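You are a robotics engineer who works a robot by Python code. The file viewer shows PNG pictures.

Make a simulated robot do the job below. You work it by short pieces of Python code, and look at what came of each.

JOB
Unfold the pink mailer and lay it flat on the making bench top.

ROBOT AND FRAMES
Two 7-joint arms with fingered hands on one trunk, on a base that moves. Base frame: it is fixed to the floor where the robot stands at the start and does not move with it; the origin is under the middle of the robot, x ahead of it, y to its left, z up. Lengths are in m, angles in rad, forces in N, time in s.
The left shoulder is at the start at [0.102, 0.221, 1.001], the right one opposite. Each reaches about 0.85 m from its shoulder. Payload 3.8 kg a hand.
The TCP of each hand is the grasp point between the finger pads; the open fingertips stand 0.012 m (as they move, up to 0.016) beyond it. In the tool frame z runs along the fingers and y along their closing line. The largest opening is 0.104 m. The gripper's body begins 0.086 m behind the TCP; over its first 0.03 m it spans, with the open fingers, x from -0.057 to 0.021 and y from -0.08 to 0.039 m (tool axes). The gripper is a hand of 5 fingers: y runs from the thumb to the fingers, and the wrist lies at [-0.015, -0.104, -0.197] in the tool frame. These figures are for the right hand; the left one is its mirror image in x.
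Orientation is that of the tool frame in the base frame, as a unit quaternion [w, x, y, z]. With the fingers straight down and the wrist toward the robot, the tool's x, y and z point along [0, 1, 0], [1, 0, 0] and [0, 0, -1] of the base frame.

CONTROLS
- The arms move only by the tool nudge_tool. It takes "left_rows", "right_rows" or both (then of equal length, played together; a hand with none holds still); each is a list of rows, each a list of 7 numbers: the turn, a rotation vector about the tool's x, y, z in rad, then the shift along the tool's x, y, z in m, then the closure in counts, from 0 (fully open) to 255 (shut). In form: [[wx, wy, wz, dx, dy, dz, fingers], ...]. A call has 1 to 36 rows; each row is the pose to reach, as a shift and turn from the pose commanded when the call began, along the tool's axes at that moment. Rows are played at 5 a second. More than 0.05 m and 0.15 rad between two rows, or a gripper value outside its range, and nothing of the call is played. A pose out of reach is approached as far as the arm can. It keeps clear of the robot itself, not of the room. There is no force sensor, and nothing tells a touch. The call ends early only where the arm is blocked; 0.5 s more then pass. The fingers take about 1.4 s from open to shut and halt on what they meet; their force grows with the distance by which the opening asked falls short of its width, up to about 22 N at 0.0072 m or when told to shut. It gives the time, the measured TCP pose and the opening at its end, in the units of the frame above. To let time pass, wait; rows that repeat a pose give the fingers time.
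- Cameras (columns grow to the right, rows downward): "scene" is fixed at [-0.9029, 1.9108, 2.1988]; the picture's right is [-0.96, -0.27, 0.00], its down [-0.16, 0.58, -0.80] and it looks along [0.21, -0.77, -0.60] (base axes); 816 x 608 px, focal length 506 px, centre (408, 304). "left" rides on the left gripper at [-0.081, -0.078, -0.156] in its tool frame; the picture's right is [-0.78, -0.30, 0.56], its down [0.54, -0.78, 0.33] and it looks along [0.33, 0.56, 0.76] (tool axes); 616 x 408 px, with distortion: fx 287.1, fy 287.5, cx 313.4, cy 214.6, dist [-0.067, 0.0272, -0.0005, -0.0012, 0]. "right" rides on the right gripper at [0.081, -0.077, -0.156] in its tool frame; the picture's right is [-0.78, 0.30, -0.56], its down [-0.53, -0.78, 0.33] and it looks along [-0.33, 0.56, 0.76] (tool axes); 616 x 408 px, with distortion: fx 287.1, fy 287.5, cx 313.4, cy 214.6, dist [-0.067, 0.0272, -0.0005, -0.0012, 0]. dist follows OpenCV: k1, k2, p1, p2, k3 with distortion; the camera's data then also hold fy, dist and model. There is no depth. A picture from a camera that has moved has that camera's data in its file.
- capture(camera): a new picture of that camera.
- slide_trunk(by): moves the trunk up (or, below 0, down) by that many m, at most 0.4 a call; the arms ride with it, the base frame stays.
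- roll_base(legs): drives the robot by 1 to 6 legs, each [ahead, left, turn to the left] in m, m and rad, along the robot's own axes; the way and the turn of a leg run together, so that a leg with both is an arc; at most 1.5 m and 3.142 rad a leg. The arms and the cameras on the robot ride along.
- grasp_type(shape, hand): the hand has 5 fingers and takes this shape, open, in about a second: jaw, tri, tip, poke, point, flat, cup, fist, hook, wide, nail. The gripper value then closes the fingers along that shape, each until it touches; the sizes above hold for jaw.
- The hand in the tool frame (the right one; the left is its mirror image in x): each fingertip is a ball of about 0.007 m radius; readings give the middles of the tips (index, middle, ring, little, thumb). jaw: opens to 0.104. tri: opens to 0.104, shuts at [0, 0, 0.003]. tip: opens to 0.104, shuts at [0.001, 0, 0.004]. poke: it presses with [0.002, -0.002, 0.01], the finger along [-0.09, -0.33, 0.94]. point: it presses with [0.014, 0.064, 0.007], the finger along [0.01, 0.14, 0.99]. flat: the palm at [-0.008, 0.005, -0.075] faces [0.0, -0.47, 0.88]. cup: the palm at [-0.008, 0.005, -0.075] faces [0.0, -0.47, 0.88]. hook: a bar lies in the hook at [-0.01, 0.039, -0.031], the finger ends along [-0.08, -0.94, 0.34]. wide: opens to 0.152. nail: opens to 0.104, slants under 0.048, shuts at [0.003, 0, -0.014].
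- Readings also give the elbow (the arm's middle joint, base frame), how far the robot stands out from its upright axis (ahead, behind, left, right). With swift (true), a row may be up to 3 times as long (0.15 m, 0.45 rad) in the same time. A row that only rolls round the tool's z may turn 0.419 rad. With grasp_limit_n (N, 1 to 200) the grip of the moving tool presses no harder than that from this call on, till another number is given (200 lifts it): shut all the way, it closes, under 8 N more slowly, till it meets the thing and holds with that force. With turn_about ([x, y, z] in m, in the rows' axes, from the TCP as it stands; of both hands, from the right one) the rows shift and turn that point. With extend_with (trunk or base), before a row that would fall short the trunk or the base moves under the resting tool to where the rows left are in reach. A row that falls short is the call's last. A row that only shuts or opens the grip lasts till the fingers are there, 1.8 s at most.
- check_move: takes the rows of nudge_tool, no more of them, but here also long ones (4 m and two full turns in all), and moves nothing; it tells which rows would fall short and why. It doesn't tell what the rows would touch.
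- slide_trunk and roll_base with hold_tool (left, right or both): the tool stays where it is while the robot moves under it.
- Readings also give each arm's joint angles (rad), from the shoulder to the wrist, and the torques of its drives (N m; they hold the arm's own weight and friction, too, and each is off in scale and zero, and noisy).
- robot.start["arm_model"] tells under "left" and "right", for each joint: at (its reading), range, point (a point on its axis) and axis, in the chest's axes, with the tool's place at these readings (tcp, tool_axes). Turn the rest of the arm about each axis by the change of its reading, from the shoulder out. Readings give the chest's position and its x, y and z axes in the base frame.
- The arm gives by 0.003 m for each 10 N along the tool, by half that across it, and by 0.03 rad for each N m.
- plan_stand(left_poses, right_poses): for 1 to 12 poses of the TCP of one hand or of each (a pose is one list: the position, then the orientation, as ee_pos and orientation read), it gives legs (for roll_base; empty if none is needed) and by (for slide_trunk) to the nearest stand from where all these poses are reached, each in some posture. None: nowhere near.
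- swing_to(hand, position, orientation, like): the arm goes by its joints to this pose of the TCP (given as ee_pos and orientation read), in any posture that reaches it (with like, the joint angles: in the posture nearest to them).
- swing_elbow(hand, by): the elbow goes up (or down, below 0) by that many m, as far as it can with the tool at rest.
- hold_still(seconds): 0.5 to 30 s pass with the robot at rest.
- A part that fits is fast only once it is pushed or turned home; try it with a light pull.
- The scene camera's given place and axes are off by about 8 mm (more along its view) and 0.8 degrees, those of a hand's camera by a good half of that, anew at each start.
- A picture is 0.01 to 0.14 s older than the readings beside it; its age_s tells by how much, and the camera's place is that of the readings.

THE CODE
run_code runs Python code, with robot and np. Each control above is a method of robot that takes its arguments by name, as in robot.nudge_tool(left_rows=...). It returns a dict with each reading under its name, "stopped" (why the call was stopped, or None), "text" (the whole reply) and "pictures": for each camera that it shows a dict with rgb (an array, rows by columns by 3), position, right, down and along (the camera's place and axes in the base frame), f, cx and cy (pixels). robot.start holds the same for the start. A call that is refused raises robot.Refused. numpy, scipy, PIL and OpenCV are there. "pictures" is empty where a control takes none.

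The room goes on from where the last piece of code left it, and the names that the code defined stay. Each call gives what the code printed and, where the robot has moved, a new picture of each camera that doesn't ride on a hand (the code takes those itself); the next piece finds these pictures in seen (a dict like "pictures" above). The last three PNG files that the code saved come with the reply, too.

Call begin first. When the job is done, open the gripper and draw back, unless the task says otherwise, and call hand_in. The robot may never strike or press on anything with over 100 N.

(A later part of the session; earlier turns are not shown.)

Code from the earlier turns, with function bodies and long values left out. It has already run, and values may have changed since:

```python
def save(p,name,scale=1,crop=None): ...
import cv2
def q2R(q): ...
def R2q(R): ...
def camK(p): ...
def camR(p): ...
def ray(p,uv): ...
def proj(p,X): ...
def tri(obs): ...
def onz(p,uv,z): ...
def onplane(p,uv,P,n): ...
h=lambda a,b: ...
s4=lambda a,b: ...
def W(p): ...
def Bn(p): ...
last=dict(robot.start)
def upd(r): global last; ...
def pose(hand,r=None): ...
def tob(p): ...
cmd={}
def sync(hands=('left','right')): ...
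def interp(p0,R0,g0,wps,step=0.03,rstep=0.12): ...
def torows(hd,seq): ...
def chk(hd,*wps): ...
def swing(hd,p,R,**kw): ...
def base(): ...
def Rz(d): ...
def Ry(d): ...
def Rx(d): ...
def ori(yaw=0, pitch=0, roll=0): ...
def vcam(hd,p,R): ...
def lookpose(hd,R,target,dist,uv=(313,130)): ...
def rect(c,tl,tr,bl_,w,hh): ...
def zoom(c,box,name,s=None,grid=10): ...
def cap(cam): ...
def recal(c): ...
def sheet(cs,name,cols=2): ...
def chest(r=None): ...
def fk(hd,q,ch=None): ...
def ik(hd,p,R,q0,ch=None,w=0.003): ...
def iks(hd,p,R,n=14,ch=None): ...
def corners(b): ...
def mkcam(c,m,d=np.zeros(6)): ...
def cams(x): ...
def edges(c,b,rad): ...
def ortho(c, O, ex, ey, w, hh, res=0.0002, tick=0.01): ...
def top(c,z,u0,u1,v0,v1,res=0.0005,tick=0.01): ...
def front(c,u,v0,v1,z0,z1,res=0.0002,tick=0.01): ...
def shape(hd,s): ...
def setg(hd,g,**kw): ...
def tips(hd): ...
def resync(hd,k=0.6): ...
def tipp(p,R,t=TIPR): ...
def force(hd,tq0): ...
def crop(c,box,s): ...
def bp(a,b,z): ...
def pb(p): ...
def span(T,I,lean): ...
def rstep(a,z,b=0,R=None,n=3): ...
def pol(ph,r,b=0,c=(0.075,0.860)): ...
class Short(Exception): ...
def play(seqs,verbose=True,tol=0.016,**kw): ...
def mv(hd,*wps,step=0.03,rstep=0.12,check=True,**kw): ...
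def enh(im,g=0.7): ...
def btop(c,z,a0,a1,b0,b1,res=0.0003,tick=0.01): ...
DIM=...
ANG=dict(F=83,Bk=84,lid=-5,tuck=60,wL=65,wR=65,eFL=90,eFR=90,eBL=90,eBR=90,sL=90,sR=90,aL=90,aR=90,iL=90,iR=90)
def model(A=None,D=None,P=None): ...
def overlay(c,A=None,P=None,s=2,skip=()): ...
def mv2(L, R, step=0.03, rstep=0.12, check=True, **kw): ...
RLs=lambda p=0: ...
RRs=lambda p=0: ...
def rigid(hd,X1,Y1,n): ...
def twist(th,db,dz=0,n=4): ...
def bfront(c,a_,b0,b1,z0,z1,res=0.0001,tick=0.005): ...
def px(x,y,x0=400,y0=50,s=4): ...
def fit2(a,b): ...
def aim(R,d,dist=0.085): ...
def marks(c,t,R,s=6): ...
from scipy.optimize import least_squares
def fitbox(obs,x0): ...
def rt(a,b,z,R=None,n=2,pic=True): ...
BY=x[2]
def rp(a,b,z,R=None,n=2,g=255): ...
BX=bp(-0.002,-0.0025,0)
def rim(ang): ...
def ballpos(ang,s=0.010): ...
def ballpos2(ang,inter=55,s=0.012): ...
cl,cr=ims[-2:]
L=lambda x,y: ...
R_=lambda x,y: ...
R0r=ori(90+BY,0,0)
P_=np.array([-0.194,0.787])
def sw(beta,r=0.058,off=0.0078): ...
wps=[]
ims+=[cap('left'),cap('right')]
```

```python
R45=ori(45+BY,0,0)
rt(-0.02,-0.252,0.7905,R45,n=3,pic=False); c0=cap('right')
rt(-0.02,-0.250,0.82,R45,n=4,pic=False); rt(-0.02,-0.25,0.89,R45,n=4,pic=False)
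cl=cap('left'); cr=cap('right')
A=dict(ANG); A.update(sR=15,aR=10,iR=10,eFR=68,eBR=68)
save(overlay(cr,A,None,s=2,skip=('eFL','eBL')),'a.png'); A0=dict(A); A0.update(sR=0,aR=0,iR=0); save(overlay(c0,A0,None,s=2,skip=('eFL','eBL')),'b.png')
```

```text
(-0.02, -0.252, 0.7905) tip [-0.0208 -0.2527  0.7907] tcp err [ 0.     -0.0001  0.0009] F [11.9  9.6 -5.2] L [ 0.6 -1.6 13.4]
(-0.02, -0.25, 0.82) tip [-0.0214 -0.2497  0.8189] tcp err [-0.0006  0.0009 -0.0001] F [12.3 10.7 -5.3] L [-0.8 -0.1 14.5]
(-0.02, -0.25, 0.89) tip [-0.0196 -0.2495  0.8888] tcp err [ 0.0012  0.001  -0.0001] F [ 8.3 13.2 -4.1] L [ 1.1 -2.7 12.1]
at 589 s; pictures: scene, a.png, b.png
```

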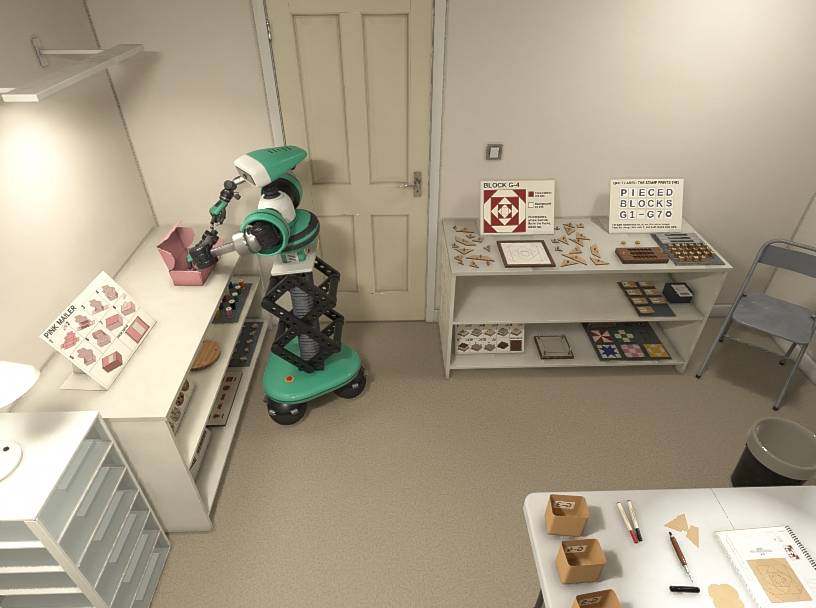

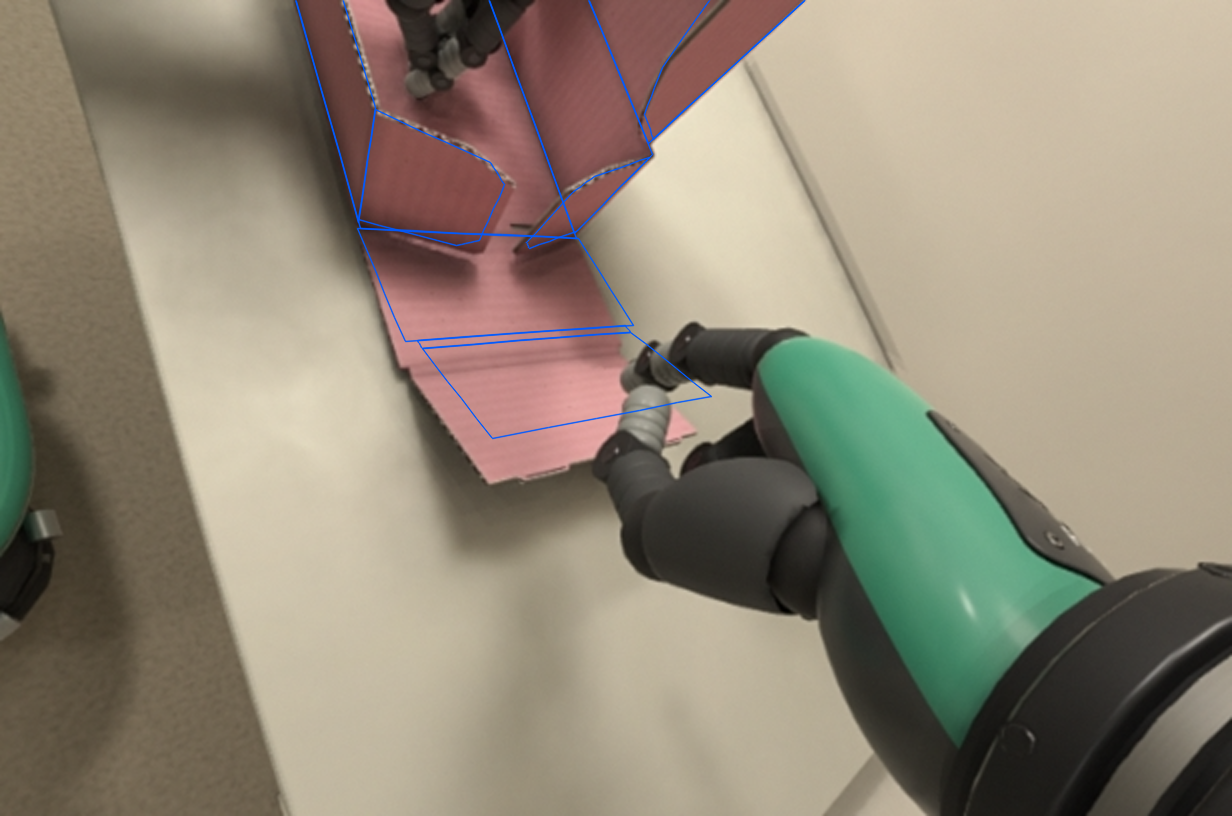

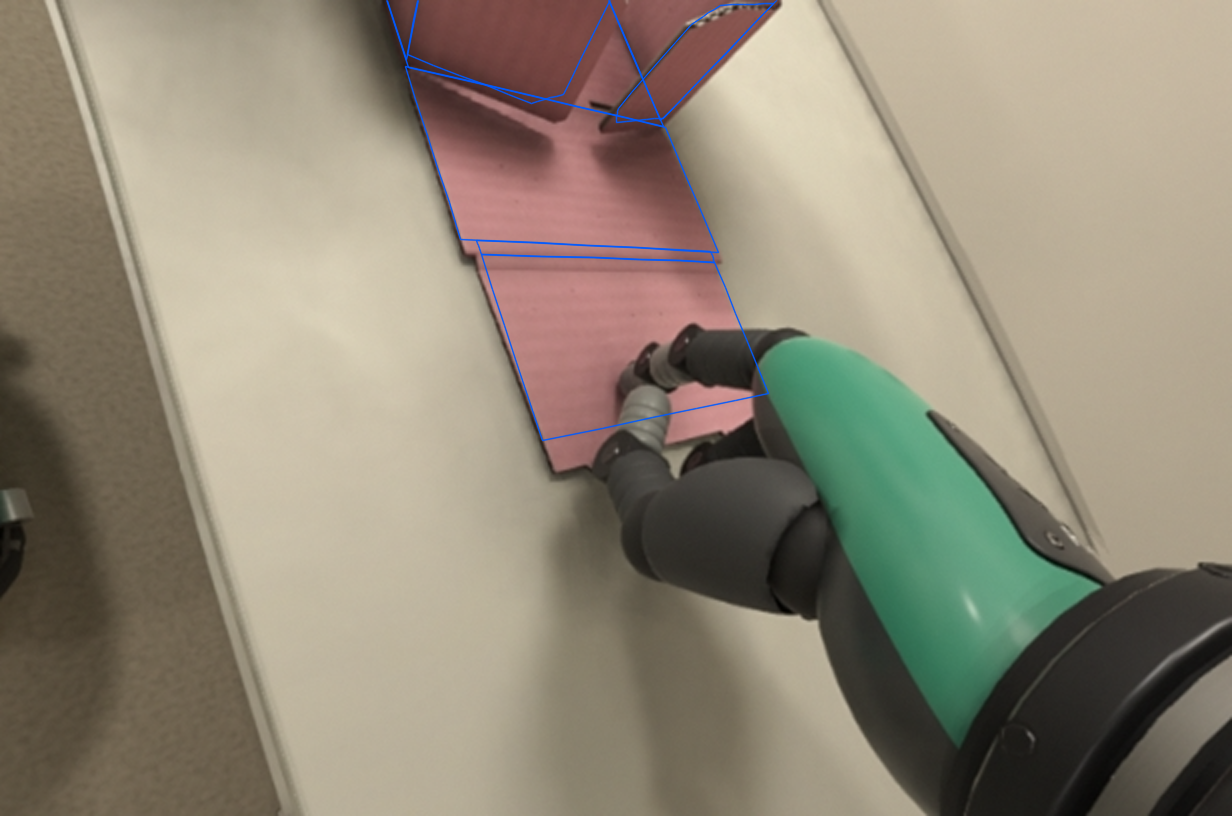

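```python
for nm,uv in [('base corner',(408,68)),('outer end F',(464,253)),('inner start F',(477,256)),('inner end F',(555,472)),('outer end B',(721,260)),('inner end B',(722,432))]:
    print(nm,pb(onz(c0,h(*uv),0.7845)))
def fitang(obs,keys,A,P=None,free_pose=False):
    P0=list(P if P is not None else (BX[0],BX[1],BY))
    def res(x):
        A2=dict(A)
        for k,v in zip(keys,x):
            for kk in k.split('+'): A2[kk]=v
        M,_=model(A2,P=x[len(keys):] if free_pose else P0)
        return np.concatenate([proj(c,M[n][i][None])[0]-np.array(uv) for c,uv,n,i in obs])
    x0=[A[k.split('+')[0]] for k in keys]+(P0 if free_pose else [])
    r=least_squares(res,x0,x_scale=[1]*len(keys)+([0.001,0.001,1] if free_pose else [])); print(dict(zip(keys,r.x.round(1))),r.x[len(keys):],np.round(r.fun,1))
    A2=dict(A)
    for k,v in zip(keys,r.x):
        for kk in k.split('+'): A2[kk]=v
    return A2,r.x[len(keys):]
M,_=model(A0); print([pb(p) for p in M['sR']],[pb(p) for p in M['iR']])
```

```text
base corner [-0.0695 -0.1153  0.7845]
outer end F [-0.071  -0.1973  0.7845]
inner start F [-0.0663 -0.1984  0.7845]
inner end F [-0.0639 -0.2807  0.7845]
outer end B [ 0.0683 -0.1965  0.7845]
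inner end B [ 0.0212 -0.2816  0.7845]
[array([-0.07  , -0.113 ,  0.7833]), array([-0.07  , -0.1905,  0.7833]), array([ 0.07  , -0.1905,  0.7833]), array([ 0.07  , -0.113 ,  0.7833])] [array([-0.064 , -0.1965,  0.7833]), array([-0.064 , -0.2685,  0.7833]), array([ 0.064 , -0.2685,  0.7833]), array([ 0.064 , -0.1965,  0.7833])]
at 589 s; pictures: none, as the robot has not moved
```

```python
DIMF=dict(DIM); DIMF.update(hs=0.083,sp=0.007,hi=0.0775,ai=0.065); DIMB=dict(DIM); DIM=DIMF
A=dict(ANG); A.update(sR=5,aR=10,iR=10,eFR=68,eBR=68)
A1,_=fitang([(cr,h(401,367),'sR',1),(cr,h(488,483),'iR',1),(cr,h(696,434),'iR',2)],['sR','aR+iR'],A)
rt(-0.02,-0.25,0.83,R45,n=3,pic=False); rt(-0.02,-0.255,0.790,R45,n=4,pic=False)
robot.hold_still(seconds=20)
rt(-0.02,-0.250,0.82,R45,n=4,pic=False); rt(-0.02,-0.25,0.89,R45,n=4,pic=False)
cr2=cap('right')
rt(-0.02,-0.2,0.85,R45,n=3,pic=False); rt(-0.02,-0.2005,0.795,R45,n=4,pic=False); tr0=np.array(last['right_joint torques']); rt(-0.02,-0.2005,0.784,R45,n=3,pic=False); cr3=cap('right')
robot.hold_still(seconds=2)
rt(-0.02,-0.2,0.85,R45,n=4,pic=False); rt(-0.02,-0.25,0.89,R45,n=4,pic=False); cr4=cap('right')
sheet([overlay(c,A1,None,s=2,skip=('eFL','eBL'))[150:650,250:850] for c in (cr,cr2,cr3,cr4)],'a.png',2)
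```

```text
{'sR': np.float64(2.5), 'aR+iR': np.float64(15.1)} [] [-0.6  2.  -1.   1.6  3.1 -0.8]
(-0.02, -0.25, 0.83) tip [-0.0219 -0.2498  0.8274] tcp err [-0.001   0.0008 -0.0015] F [13.3 12.2 -7.4] L [-0.5 -0.2 14.1]
(-0.02, -0.255, 0.79) tip [-0.022  -0.2545  0.7885] tcp err [-0.0011  0.0011 -0.0005] F [16.4 10.  -8.2] L [-0.4 -0.7 13.9]
(-0.02, -0.25, 0.82) tip [-0.0213 -0.2508  0.8179] tcp err [-0.0013 -0.0005 -0.001 ] F [12.5 11.2 -5.9] L [ 0.5 -1.2 13.2]
(-0.02, -0.25, 0.89) tip [-0.0184 -0.2524  0.8894] tcp err [ 0.0014 -0.0021  0.0006] F [ 6.1 12.9 -1.8] L [ 2.1 -3.5 11.9]
(-0.02, -0.2, 0.85) tip [-0.0217 -0.1996  0.8492] tcp err [-0.0015  0.0007  0.0004] F [-4.8  6.4  7.5] L [ 1.  -1.8 13.2]
(-0.02, -0.2005, 0.795) tip [-0.0212 -0.2015  0.7935] tcp err [-0.0011 -0.0008 -0.0004] F [-6.8  4.6 10.9] L [ 0. -1. 14.]
(-0.02, -0.2005, 0.784) tip [-0.0192 -0.2009  0.7884] tcp err [ 0.0004 -0.0002  0.0036] F [-1.5 -1.2  8.5] L [ 1.5 -2.1 13.2]
(-0.02, -0.2, 0.85) tip [-0.0196 -0.1983  0.8492] tcp err [ 0.0007  0.0013 -0.0005] F [ 1.1  1.3 -2.1] L [ 1.7 -2.8 11.2]
(-0.02, -0.25, 0.89) tip [-0.0205 -0.251   0.8871] tcp err [-0.0004 -0.0013 -0.0025] F [ 16.7   8.2 -14.6] L [ 0.4 -1.4 12.8]
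at 622 s; pictures: scene, a.png
```

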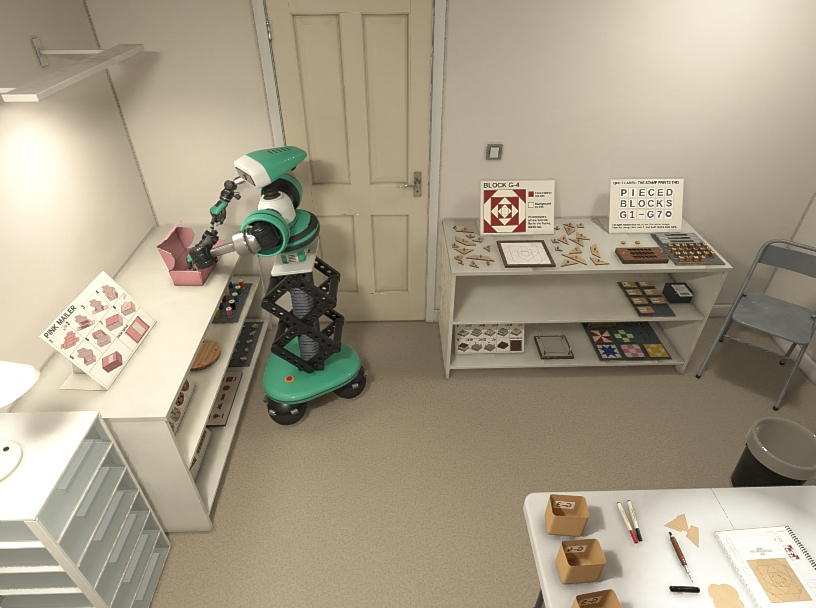

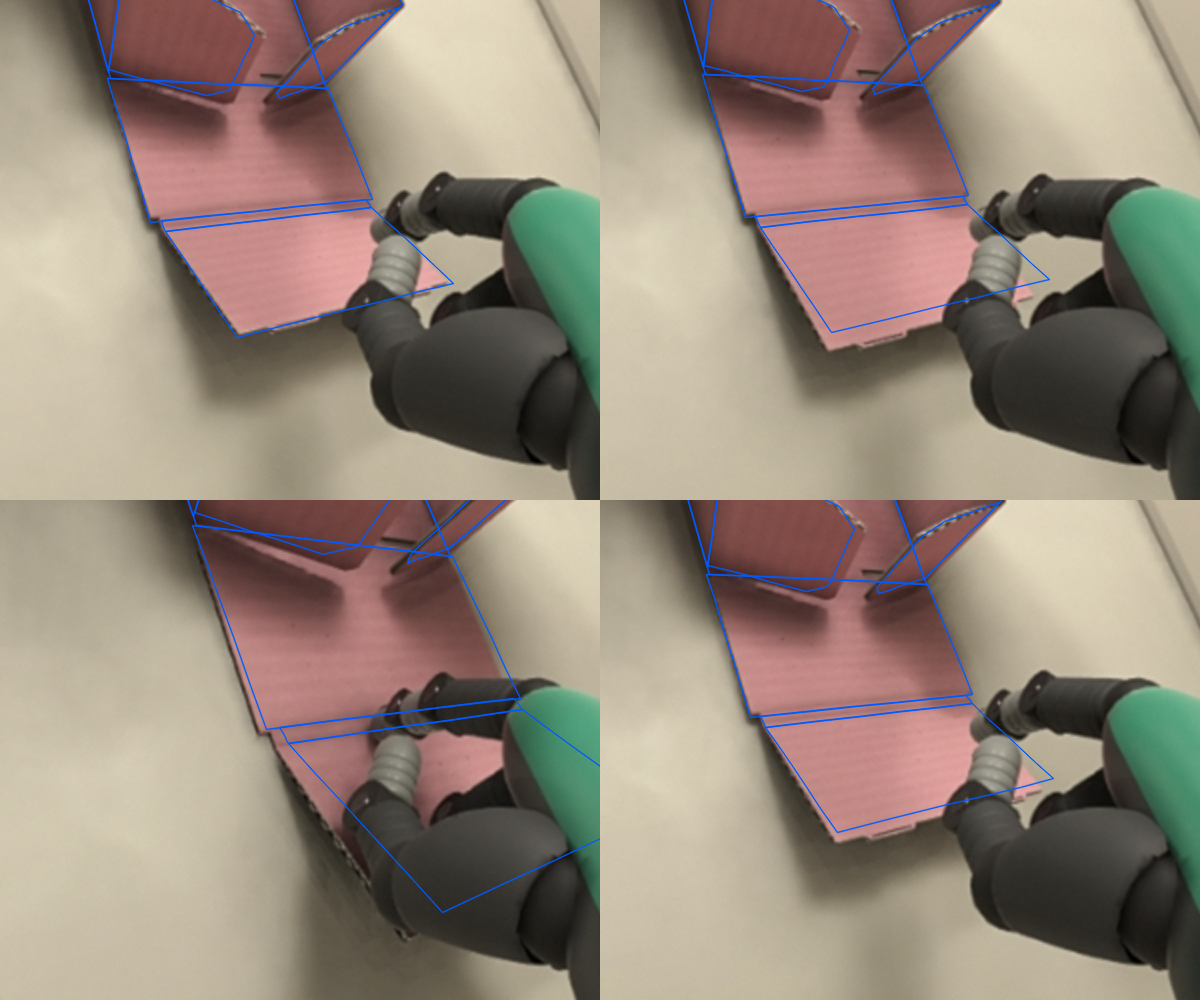

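```python
robot.hold_still(seconds=20); cr5=cap('right')
def corner_fit(c,uv0):
    return fitang([(c,uv,n,i) for uv,n,i in uv0],['sR','aR+iR'],A1)
sheet([crop(c,(170,160,380,260),5) for c in (cr,cr2,cr4,cr5)],'a.png',2)
for c in (cr,cr2,cr4,cr5):
    out=[]
    for t in (10,20,30):
        A2=dict(A1); A2.update(sR=1.5,aR=t/2,iR=t/2); M,_=model(A2); out.append(((proj(c,M['iR'][1:2])[0]-[170,160]+0.5)*5).round())
    print(out)
```

```text
[array([325., 517.]), array([345., 480.]), array([361., 427.])]
[array([312., 507.]), array([332., 469.]), array([348., 416.])]
[array([326., 506.]), array([346., 468.]), array([363., 414.])]
[array([325., 507.]), array([346., 469.]), array([362., 416.])]
at 642 s; pictures: scene
```

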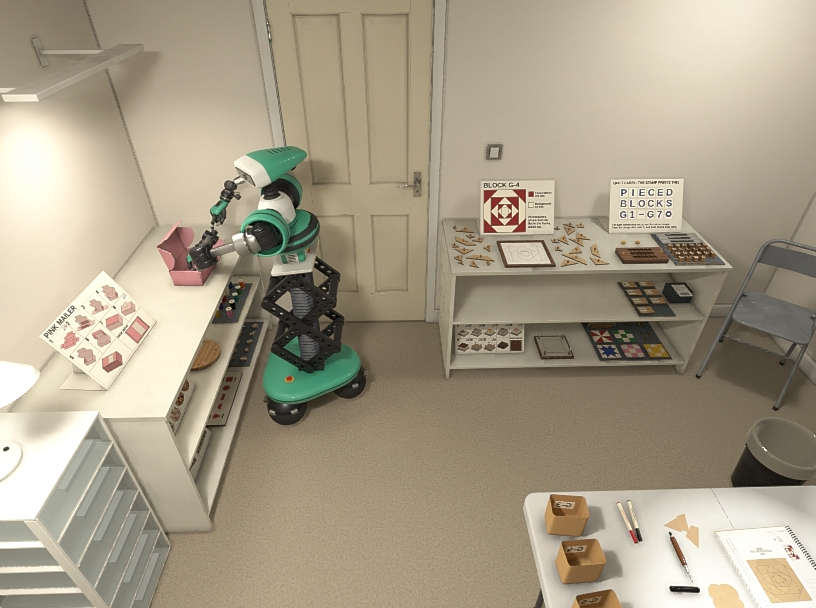

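View a.png

```text
The path a.png is not an absolute path, it should start with `/`. Maybe you meant /a.png?
```

```python
sheet([crop(c,(170,160,380,260),4) for c in (cr,cr2,cr4,cr5)],'d.png',2)
```

```text
at 642 s; pictures: d.png
```

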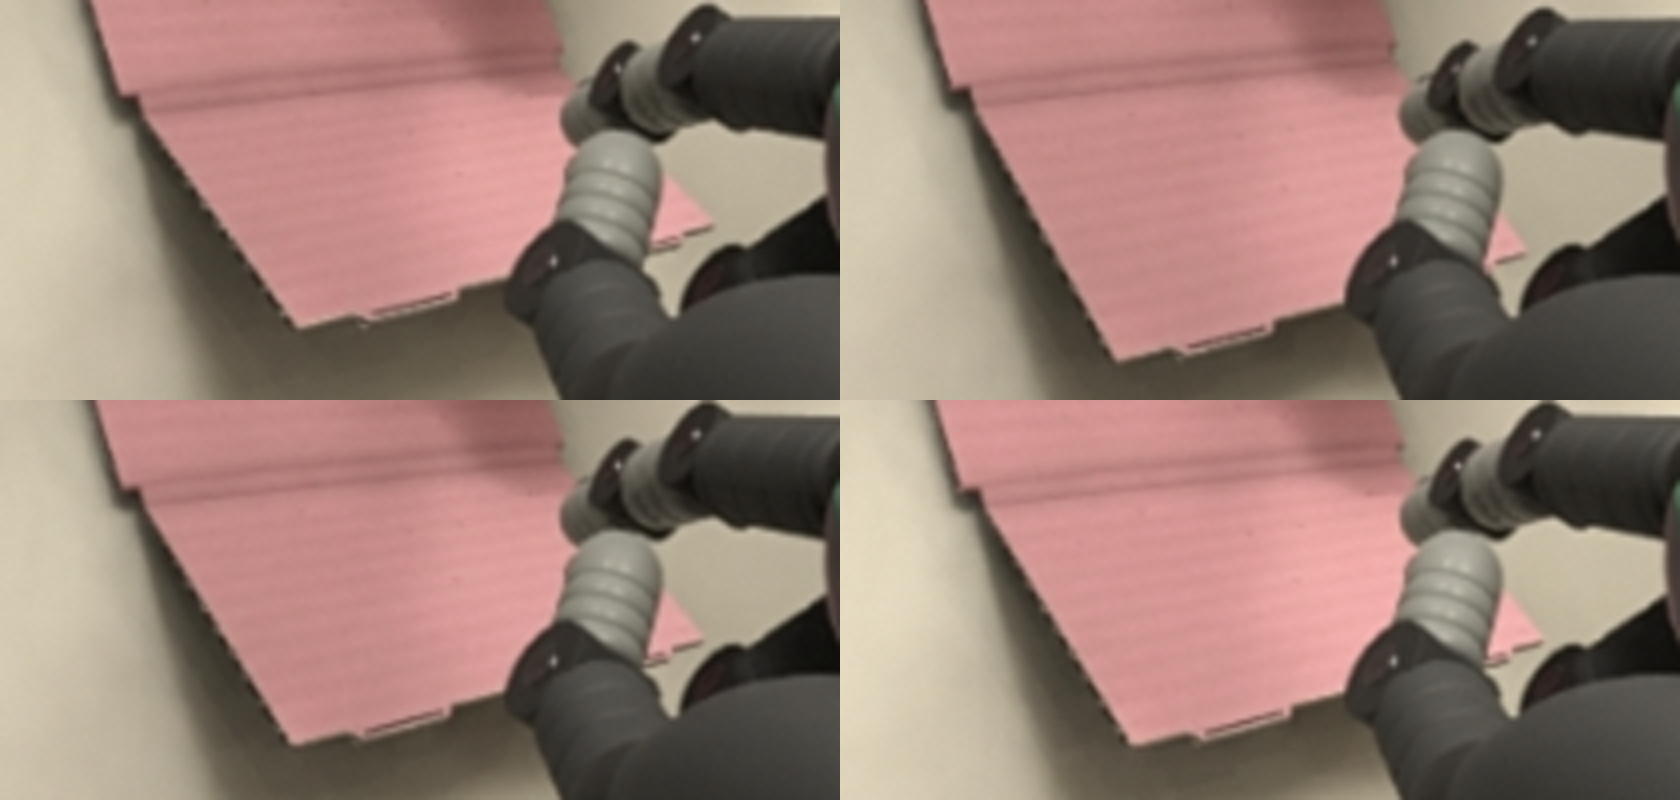

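```python
def rts(pts,R,n=None):
    mv('right',*[(tipp(bp(*p),R),R,0)+((n,) if n else ()) for p in pts],step=0.02,verbose=False); print(pb(tips('right')[0]))
rts([(-0.03,-0.295,0.87),(-0.03,-0.295,0.80),(-0.03,-0.262,0.80),(-0.03,-0.235,0.808),(-0.03,-0.212,0.822),(-0.03,-0.192,0.84),(-0.03,-0.175,0.852)],R45)
c1=cap('right')
rts([(-0.03,-0.23,0.86),(-0.03,-0.25,0.93)],R45)
cr=cap('right'); cl=cap('left'); sheet([c1,cr,cl],'a.png',2)
```

```text
[-0.0285 -0.177   0.8512]
[-0.0305 -0.2516  0.9291]
at 648 s; pictures: scene, a.png
```

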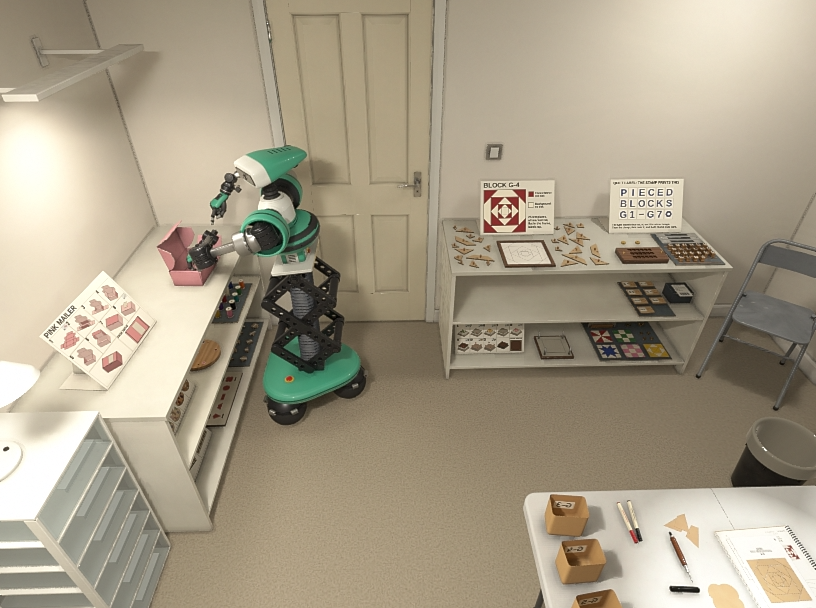

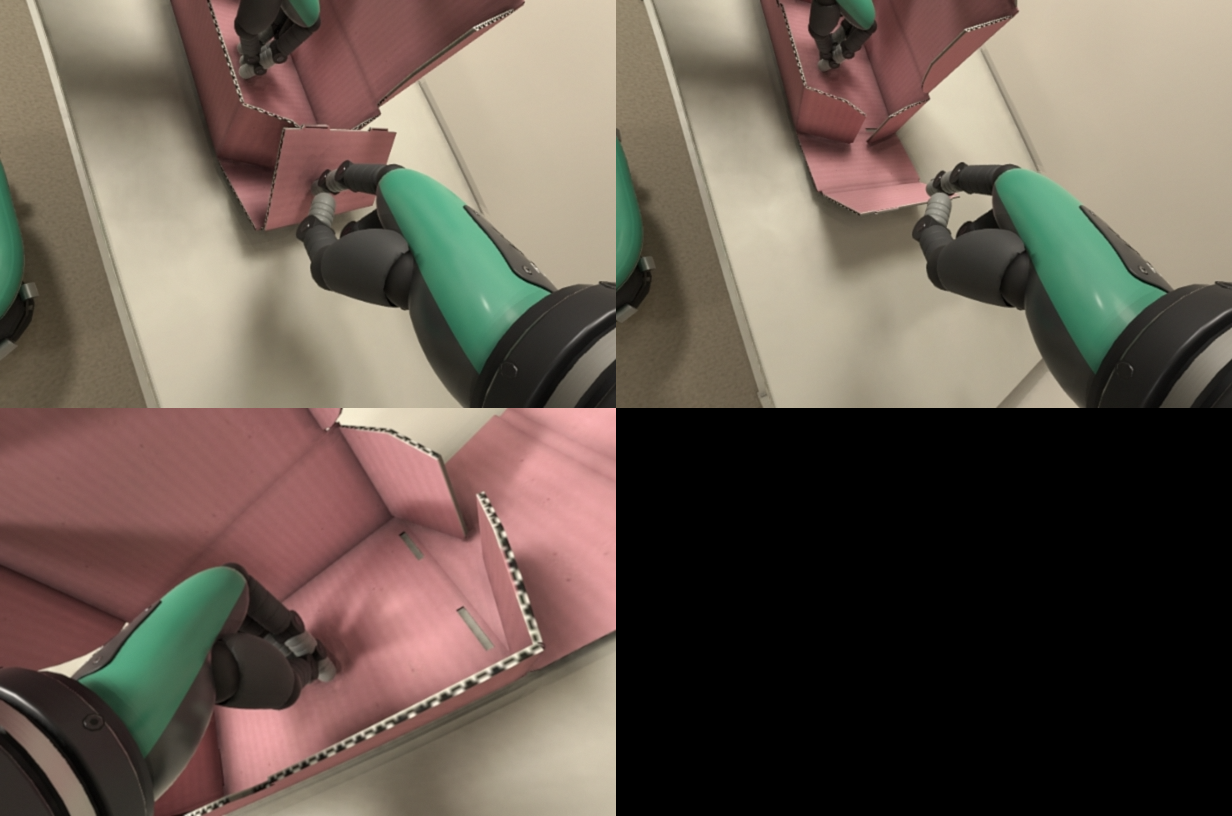

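```python
A2,_=fitang([(cr,(818-616,191),'sR',1),(cr,(862-616,213),'iR',1)],['sR','aR+iR'],A1)
M,fr=model(A2); print([pb(p) for p in M['iR']])
def flapR(so,fold,s,a=-0.015):
    A_=dict(A1); A_.update(sR=so,aR=fold/2,iR=fold/2); O,Rf=model(A_)[1]['iR']
    q=pb(O+Rf@np.array([s,0,0])); return bp(a,q[1],q[2])
so,fo=A2['sR'],A2['aR']*2
Rp=ori(90+BY,25,0)
mv('right',(bp(-0.03,-0.27,0.93),ori(70+BY,10,0),0))
shape('right','tip'); setg('right',170)
g=flapR(so,fo,0.064); print(pb(g))
mv('right',(g-0.04*Rp[:,2],Rp,170))
cr=cap('right'); save(overlay(cr,A2,None,skip=('eFL','eBL')),'a.png'); print(Bn(last['right_elbow']),last['right_joint angles'])
```

```text
{'sR': np.float64(14.1), 'aR+iR': np.float64(19.8)} [] [-0.5 -1.6 -2.4  0. ]
[array([-0.065 , -0.1993,  0.8074]), array([-0.065, -0.245,  0.87 ]), array([ 0.065, -0.245,  0.87 ]), array([ 0.065 , -0.1993,  0.8074])]
right at [ 0.682  -0.3667  0.9312] err [-0.0003 -0.0018  0.0012] 0.002 w 0.0
[-0.015  -0.2371  0.8591]
right at [ 0.6973 -0.3494  0.8954] err [-0.0006  0.0001  0.0001] 0.004 w 0.0324
[ 0.3869 -0.4355  1.0447] [0.777, 0.935, -0.429, 1.03, 2.061, -1.717, -1.634]
at 653 s; pictures: scene, a.png
```

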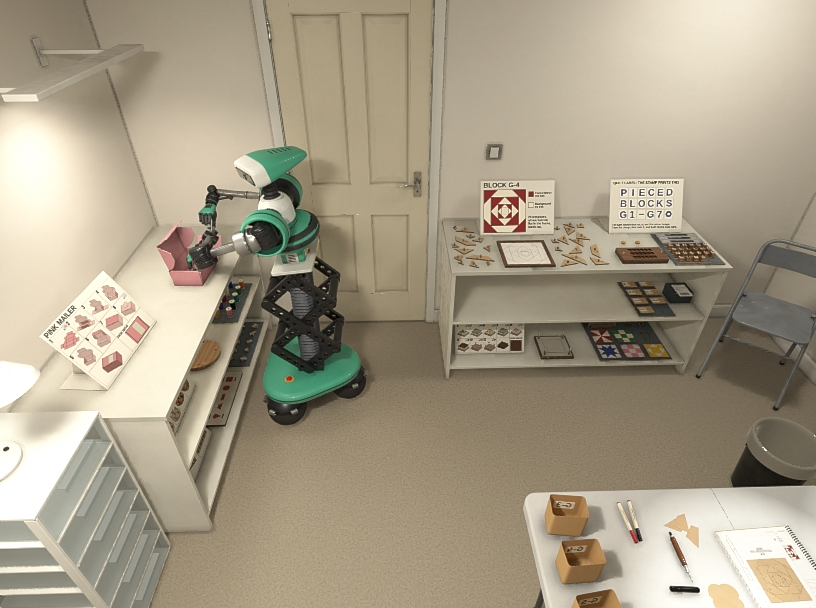

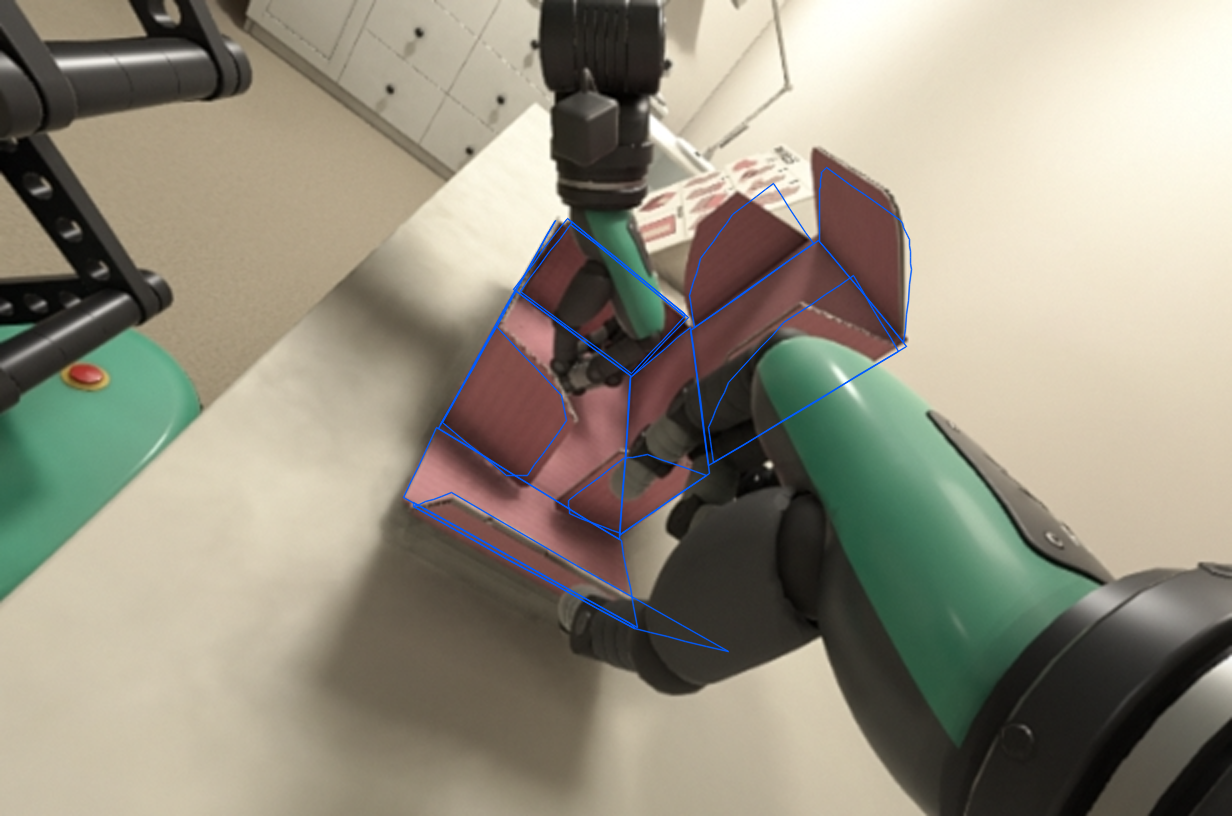

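```python
def fw(so,fo,gr=255,s=0.064): return (flapR(so,fo,s),ori(90+BY,90-so-fo,0),gr)
mv('right',(g,Rp,170),(g,Rp,255,5),grasp_limit_n=12,step=0.02)
ims=[cap('right')]
mv('right',fw(25,40),fw(45,20),fw(65,0),step=0.015); ims.append(cap('right'))
mv('right',fw(72,-14),fw(75,-29),step=0.012); ims.append(cap('right')); cl=cap('left')
A3=dict(A1); A3.update(sR=75,aR=-14.5,iR=-14.5,eFR=85,eBR=85)
save(overlay(ims[-1],A3,None,skip=('eFL','eBL')),'a.png'); sheet(ims[:2]+[cl],'b.png',3)
```

```text
right at [ 0.7009 -0.3315  0.8585] err [ 0.0022  0.0011 -0.0006] 0.002 w 0.0002
right at [ 0.7017 -0.273   0.9209] err [ 0.0004  0.0007 -0.0019] 0.002 w 0.0002
right at [ 0.7009 -0.279   0.9151] err [-0.0002 -0.001  -0.0005] 0.003 w 0.0002
at 662 s; pictures: scene, a.png, b.png
```

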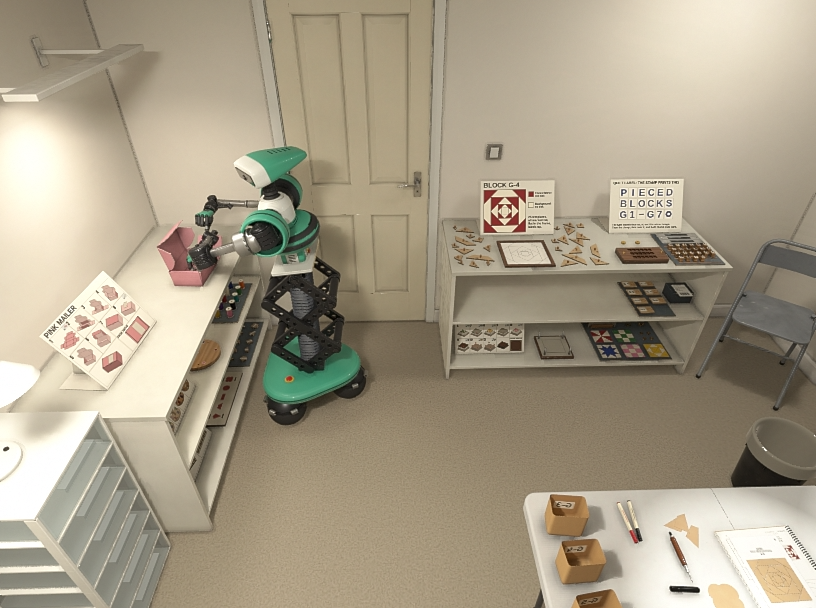

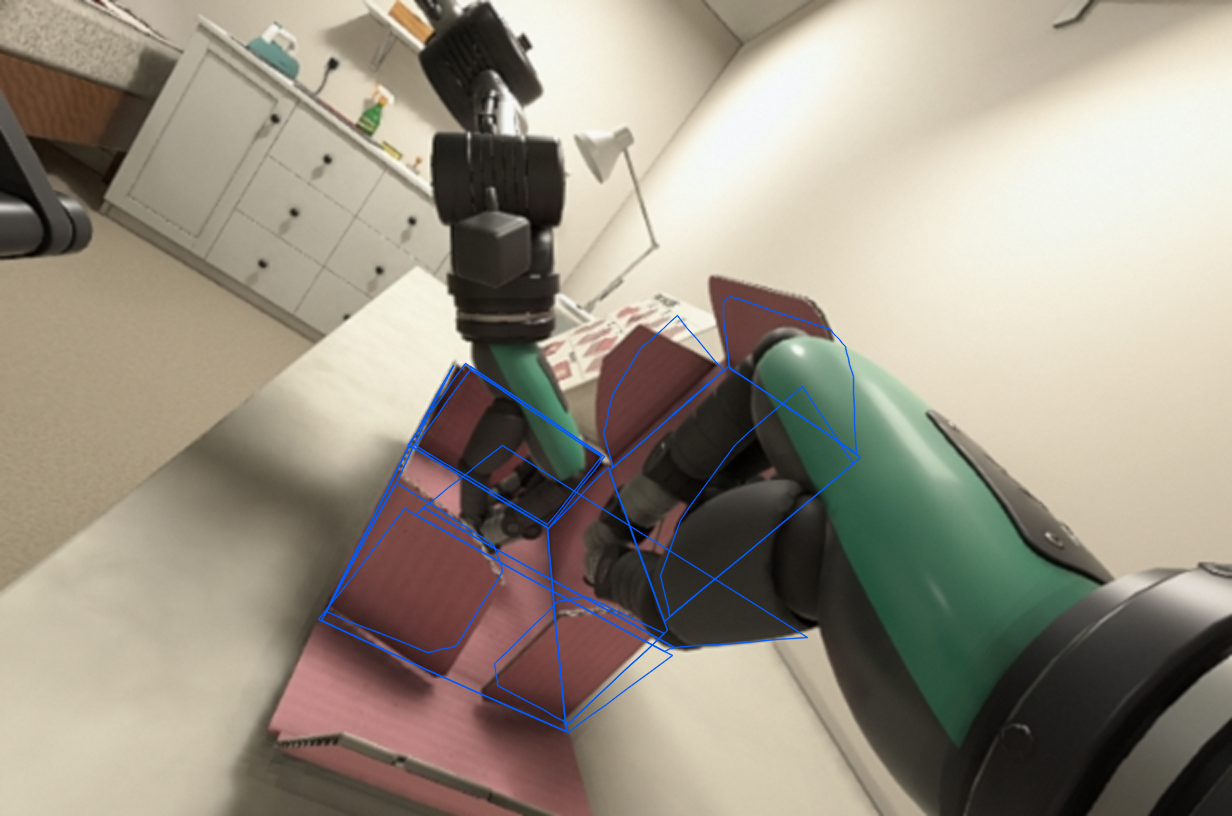

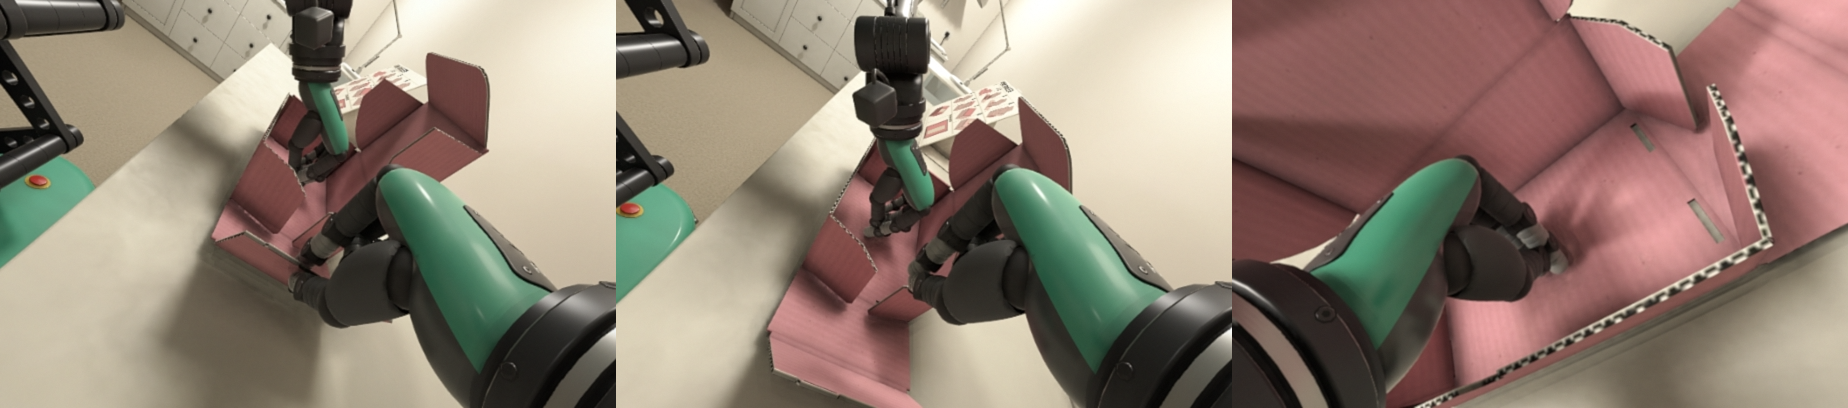

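```python
A2b=dict(A2)
save(overlay(ims[0],A2b,None,s=6,skip=('eFL','eBL','wR','Bk','lid'))[1100:2100,1150:2450],'a.png'); print(np.round(ims[0]['tips'],4))
```

```text
[[ 0.003   0.0023  0.0039]
 [-0.009  -0.0046 -0.0556]
 [-0.0251 -0.0066 -0.0632]
 [-0.0365 -0.0081 -0.0684]
 [ 0.0011 -0.0092  0.0032]]
at 662 s; pictures: a.png
```

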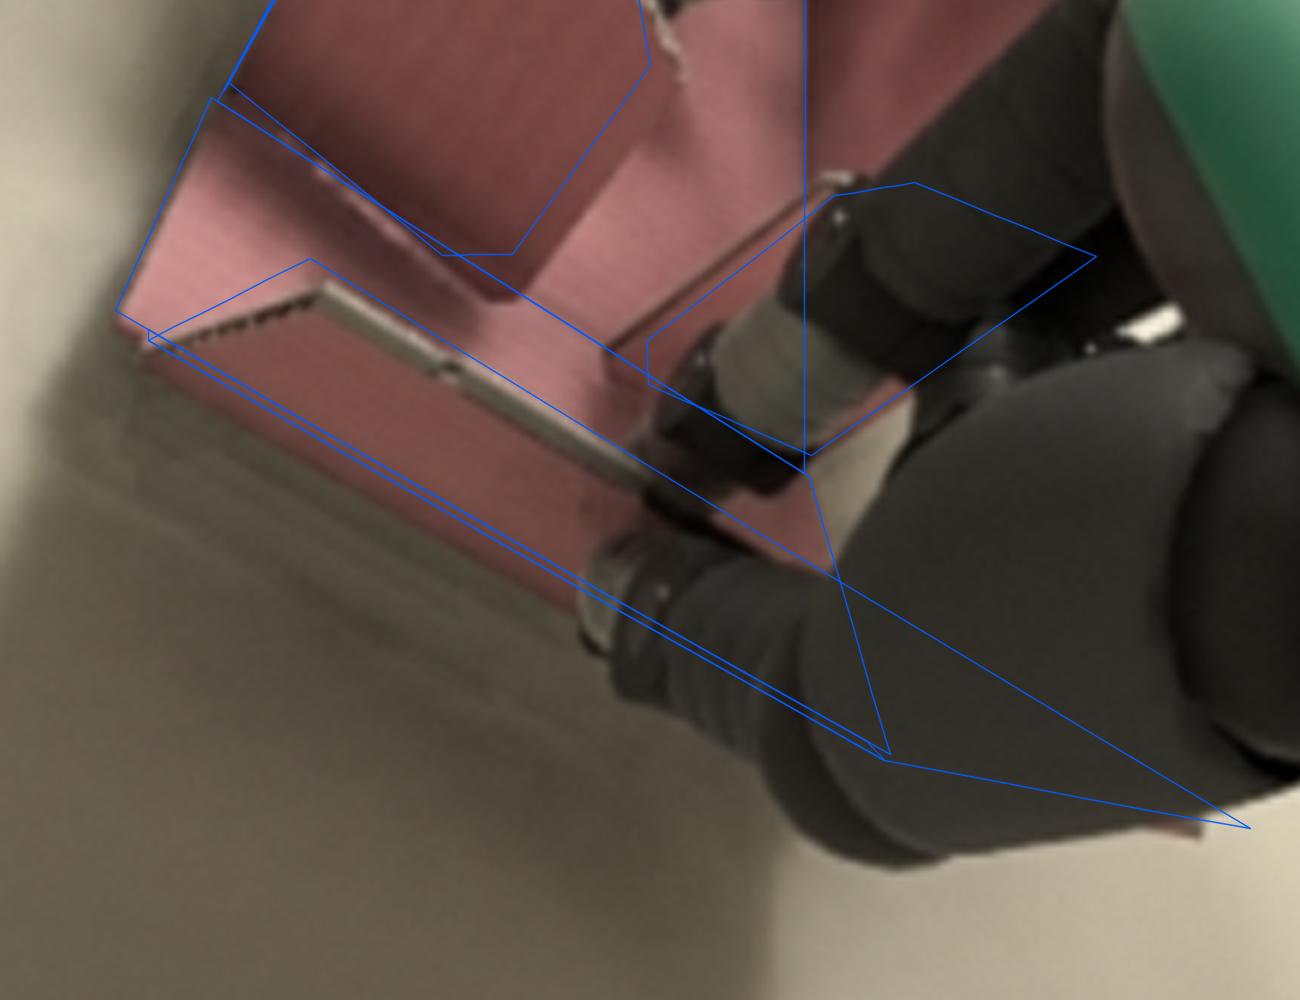

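```python
p,R=cmd['right']
mv('right',(p+[0,-0.03,0.02],ori(90+BY,25,0),170),(g-0.05*Rp[:,2],Rp,170),grasp_limit_n=200)
cr=cap('right'); save(overlay(cr,A2,None,skip=('eFL','eBL')),'a.png')
```

```text
right at [ 0.6965 -0.3543  0.9048] err [-0.0013 -0.0005  0.0004] 0.005 w 0.0351
at 666 s; pictures: scene, a.png
```

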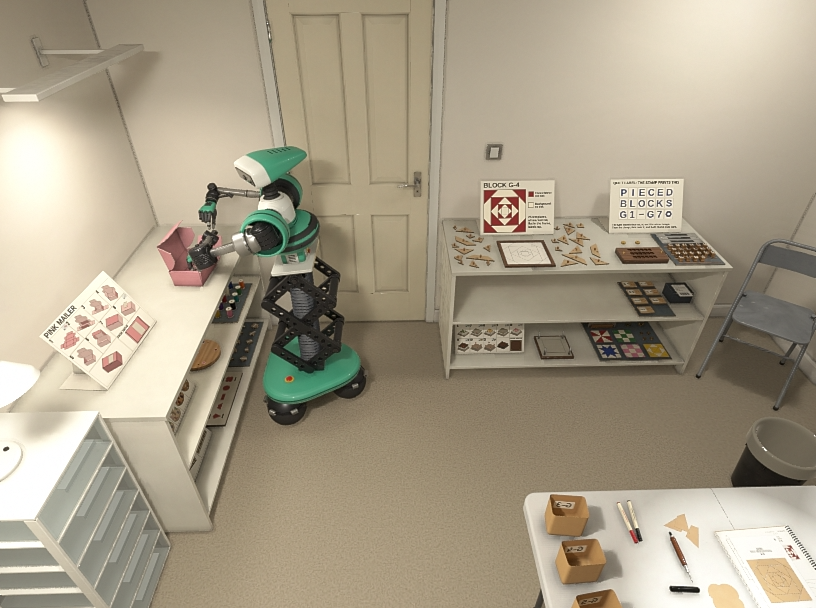

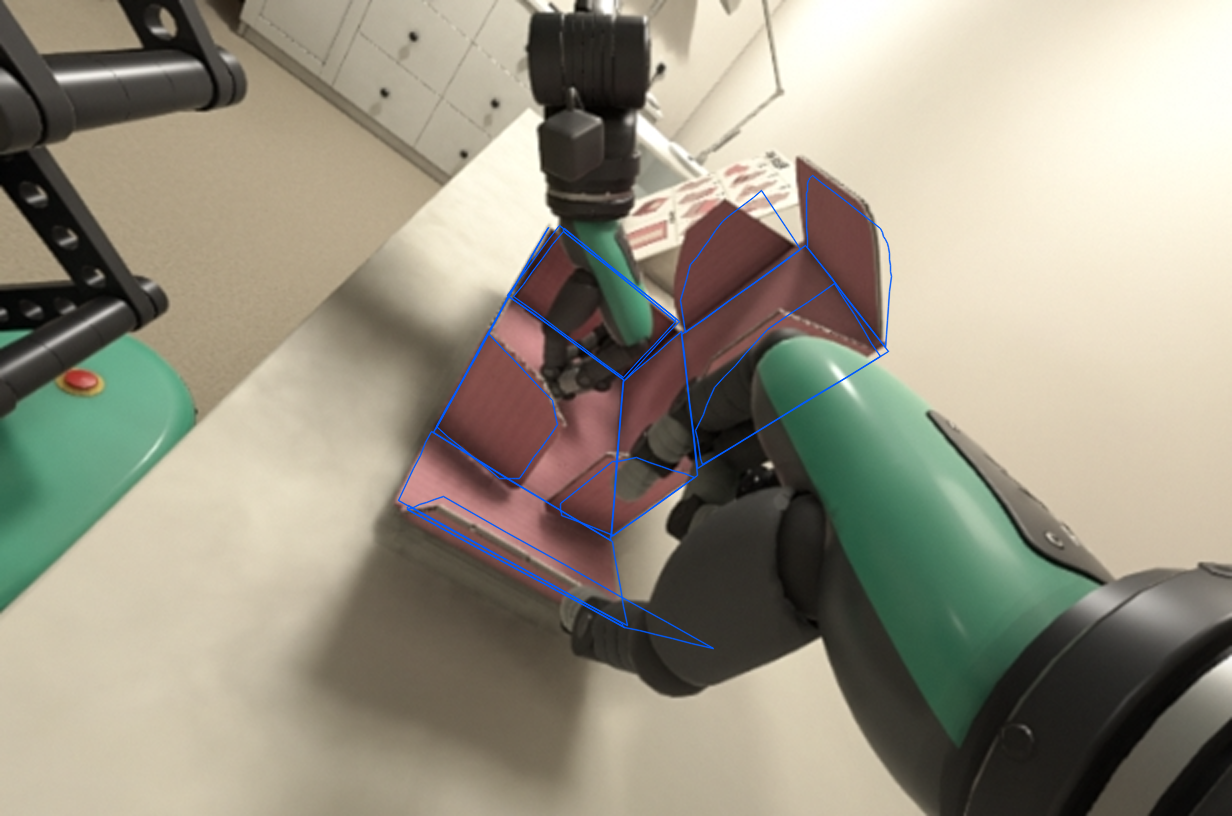

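```python
S_=0.054
ims=[]
def step(so,fo,gr=255,n=None):
    w=fw(so,fo,gr,S_); mv('right',w+((n,) if n else ()),step=0.012,verbose=False); c=cap('right'); A_=dict(A1); A_.update(sR=so,aR=fo/2,iR=fo/2)
    ims.append(overlay(c,A_,None,s=3,skip=('eFL','eBL','eFR','eBR','wR','Bk','lid','base','F','sL','aL','iL'))[500:1224,450:1250]); print(so,fo,np.round(last['right_fingertips'],4)[[0,4]].tolist(),last['right_width'])
step(13,40,170); step(13,40,255,4); step(18,40); step(25,38); step(35,28); step(45,18)
sheet([cv2.resize(i,None,fx=0.75,fy=0.75) for i in ims],'a.png',3)
```

```text
13 40 [[0.0003, 0.0239, 0.0042], [-0.0003, -0.0251, 0.0026]] 0.0351
13 40 [[0.0014, 0.0055, 0.004], [0.0, -0.0069, 0.0024]] 0.0
18 40 [[0.0014, 0.0055, 0.004], [0.0, -0.0069, 0.0024]] 0.0
25 38 [[0.0014, 0.0055, 0.004], [0.0, -0.0069, 0.0024]] 0.0
35 28 [[0.0014, 0.0055, 0.004], [0.0, -0.0069, 0.0024]] 0.0
45 18 [[0.0014, 0.0055, 0.004], [0.0, -0.0069, 0.0024]] 0.0
at 673 s; pictures: scene, a.png
```

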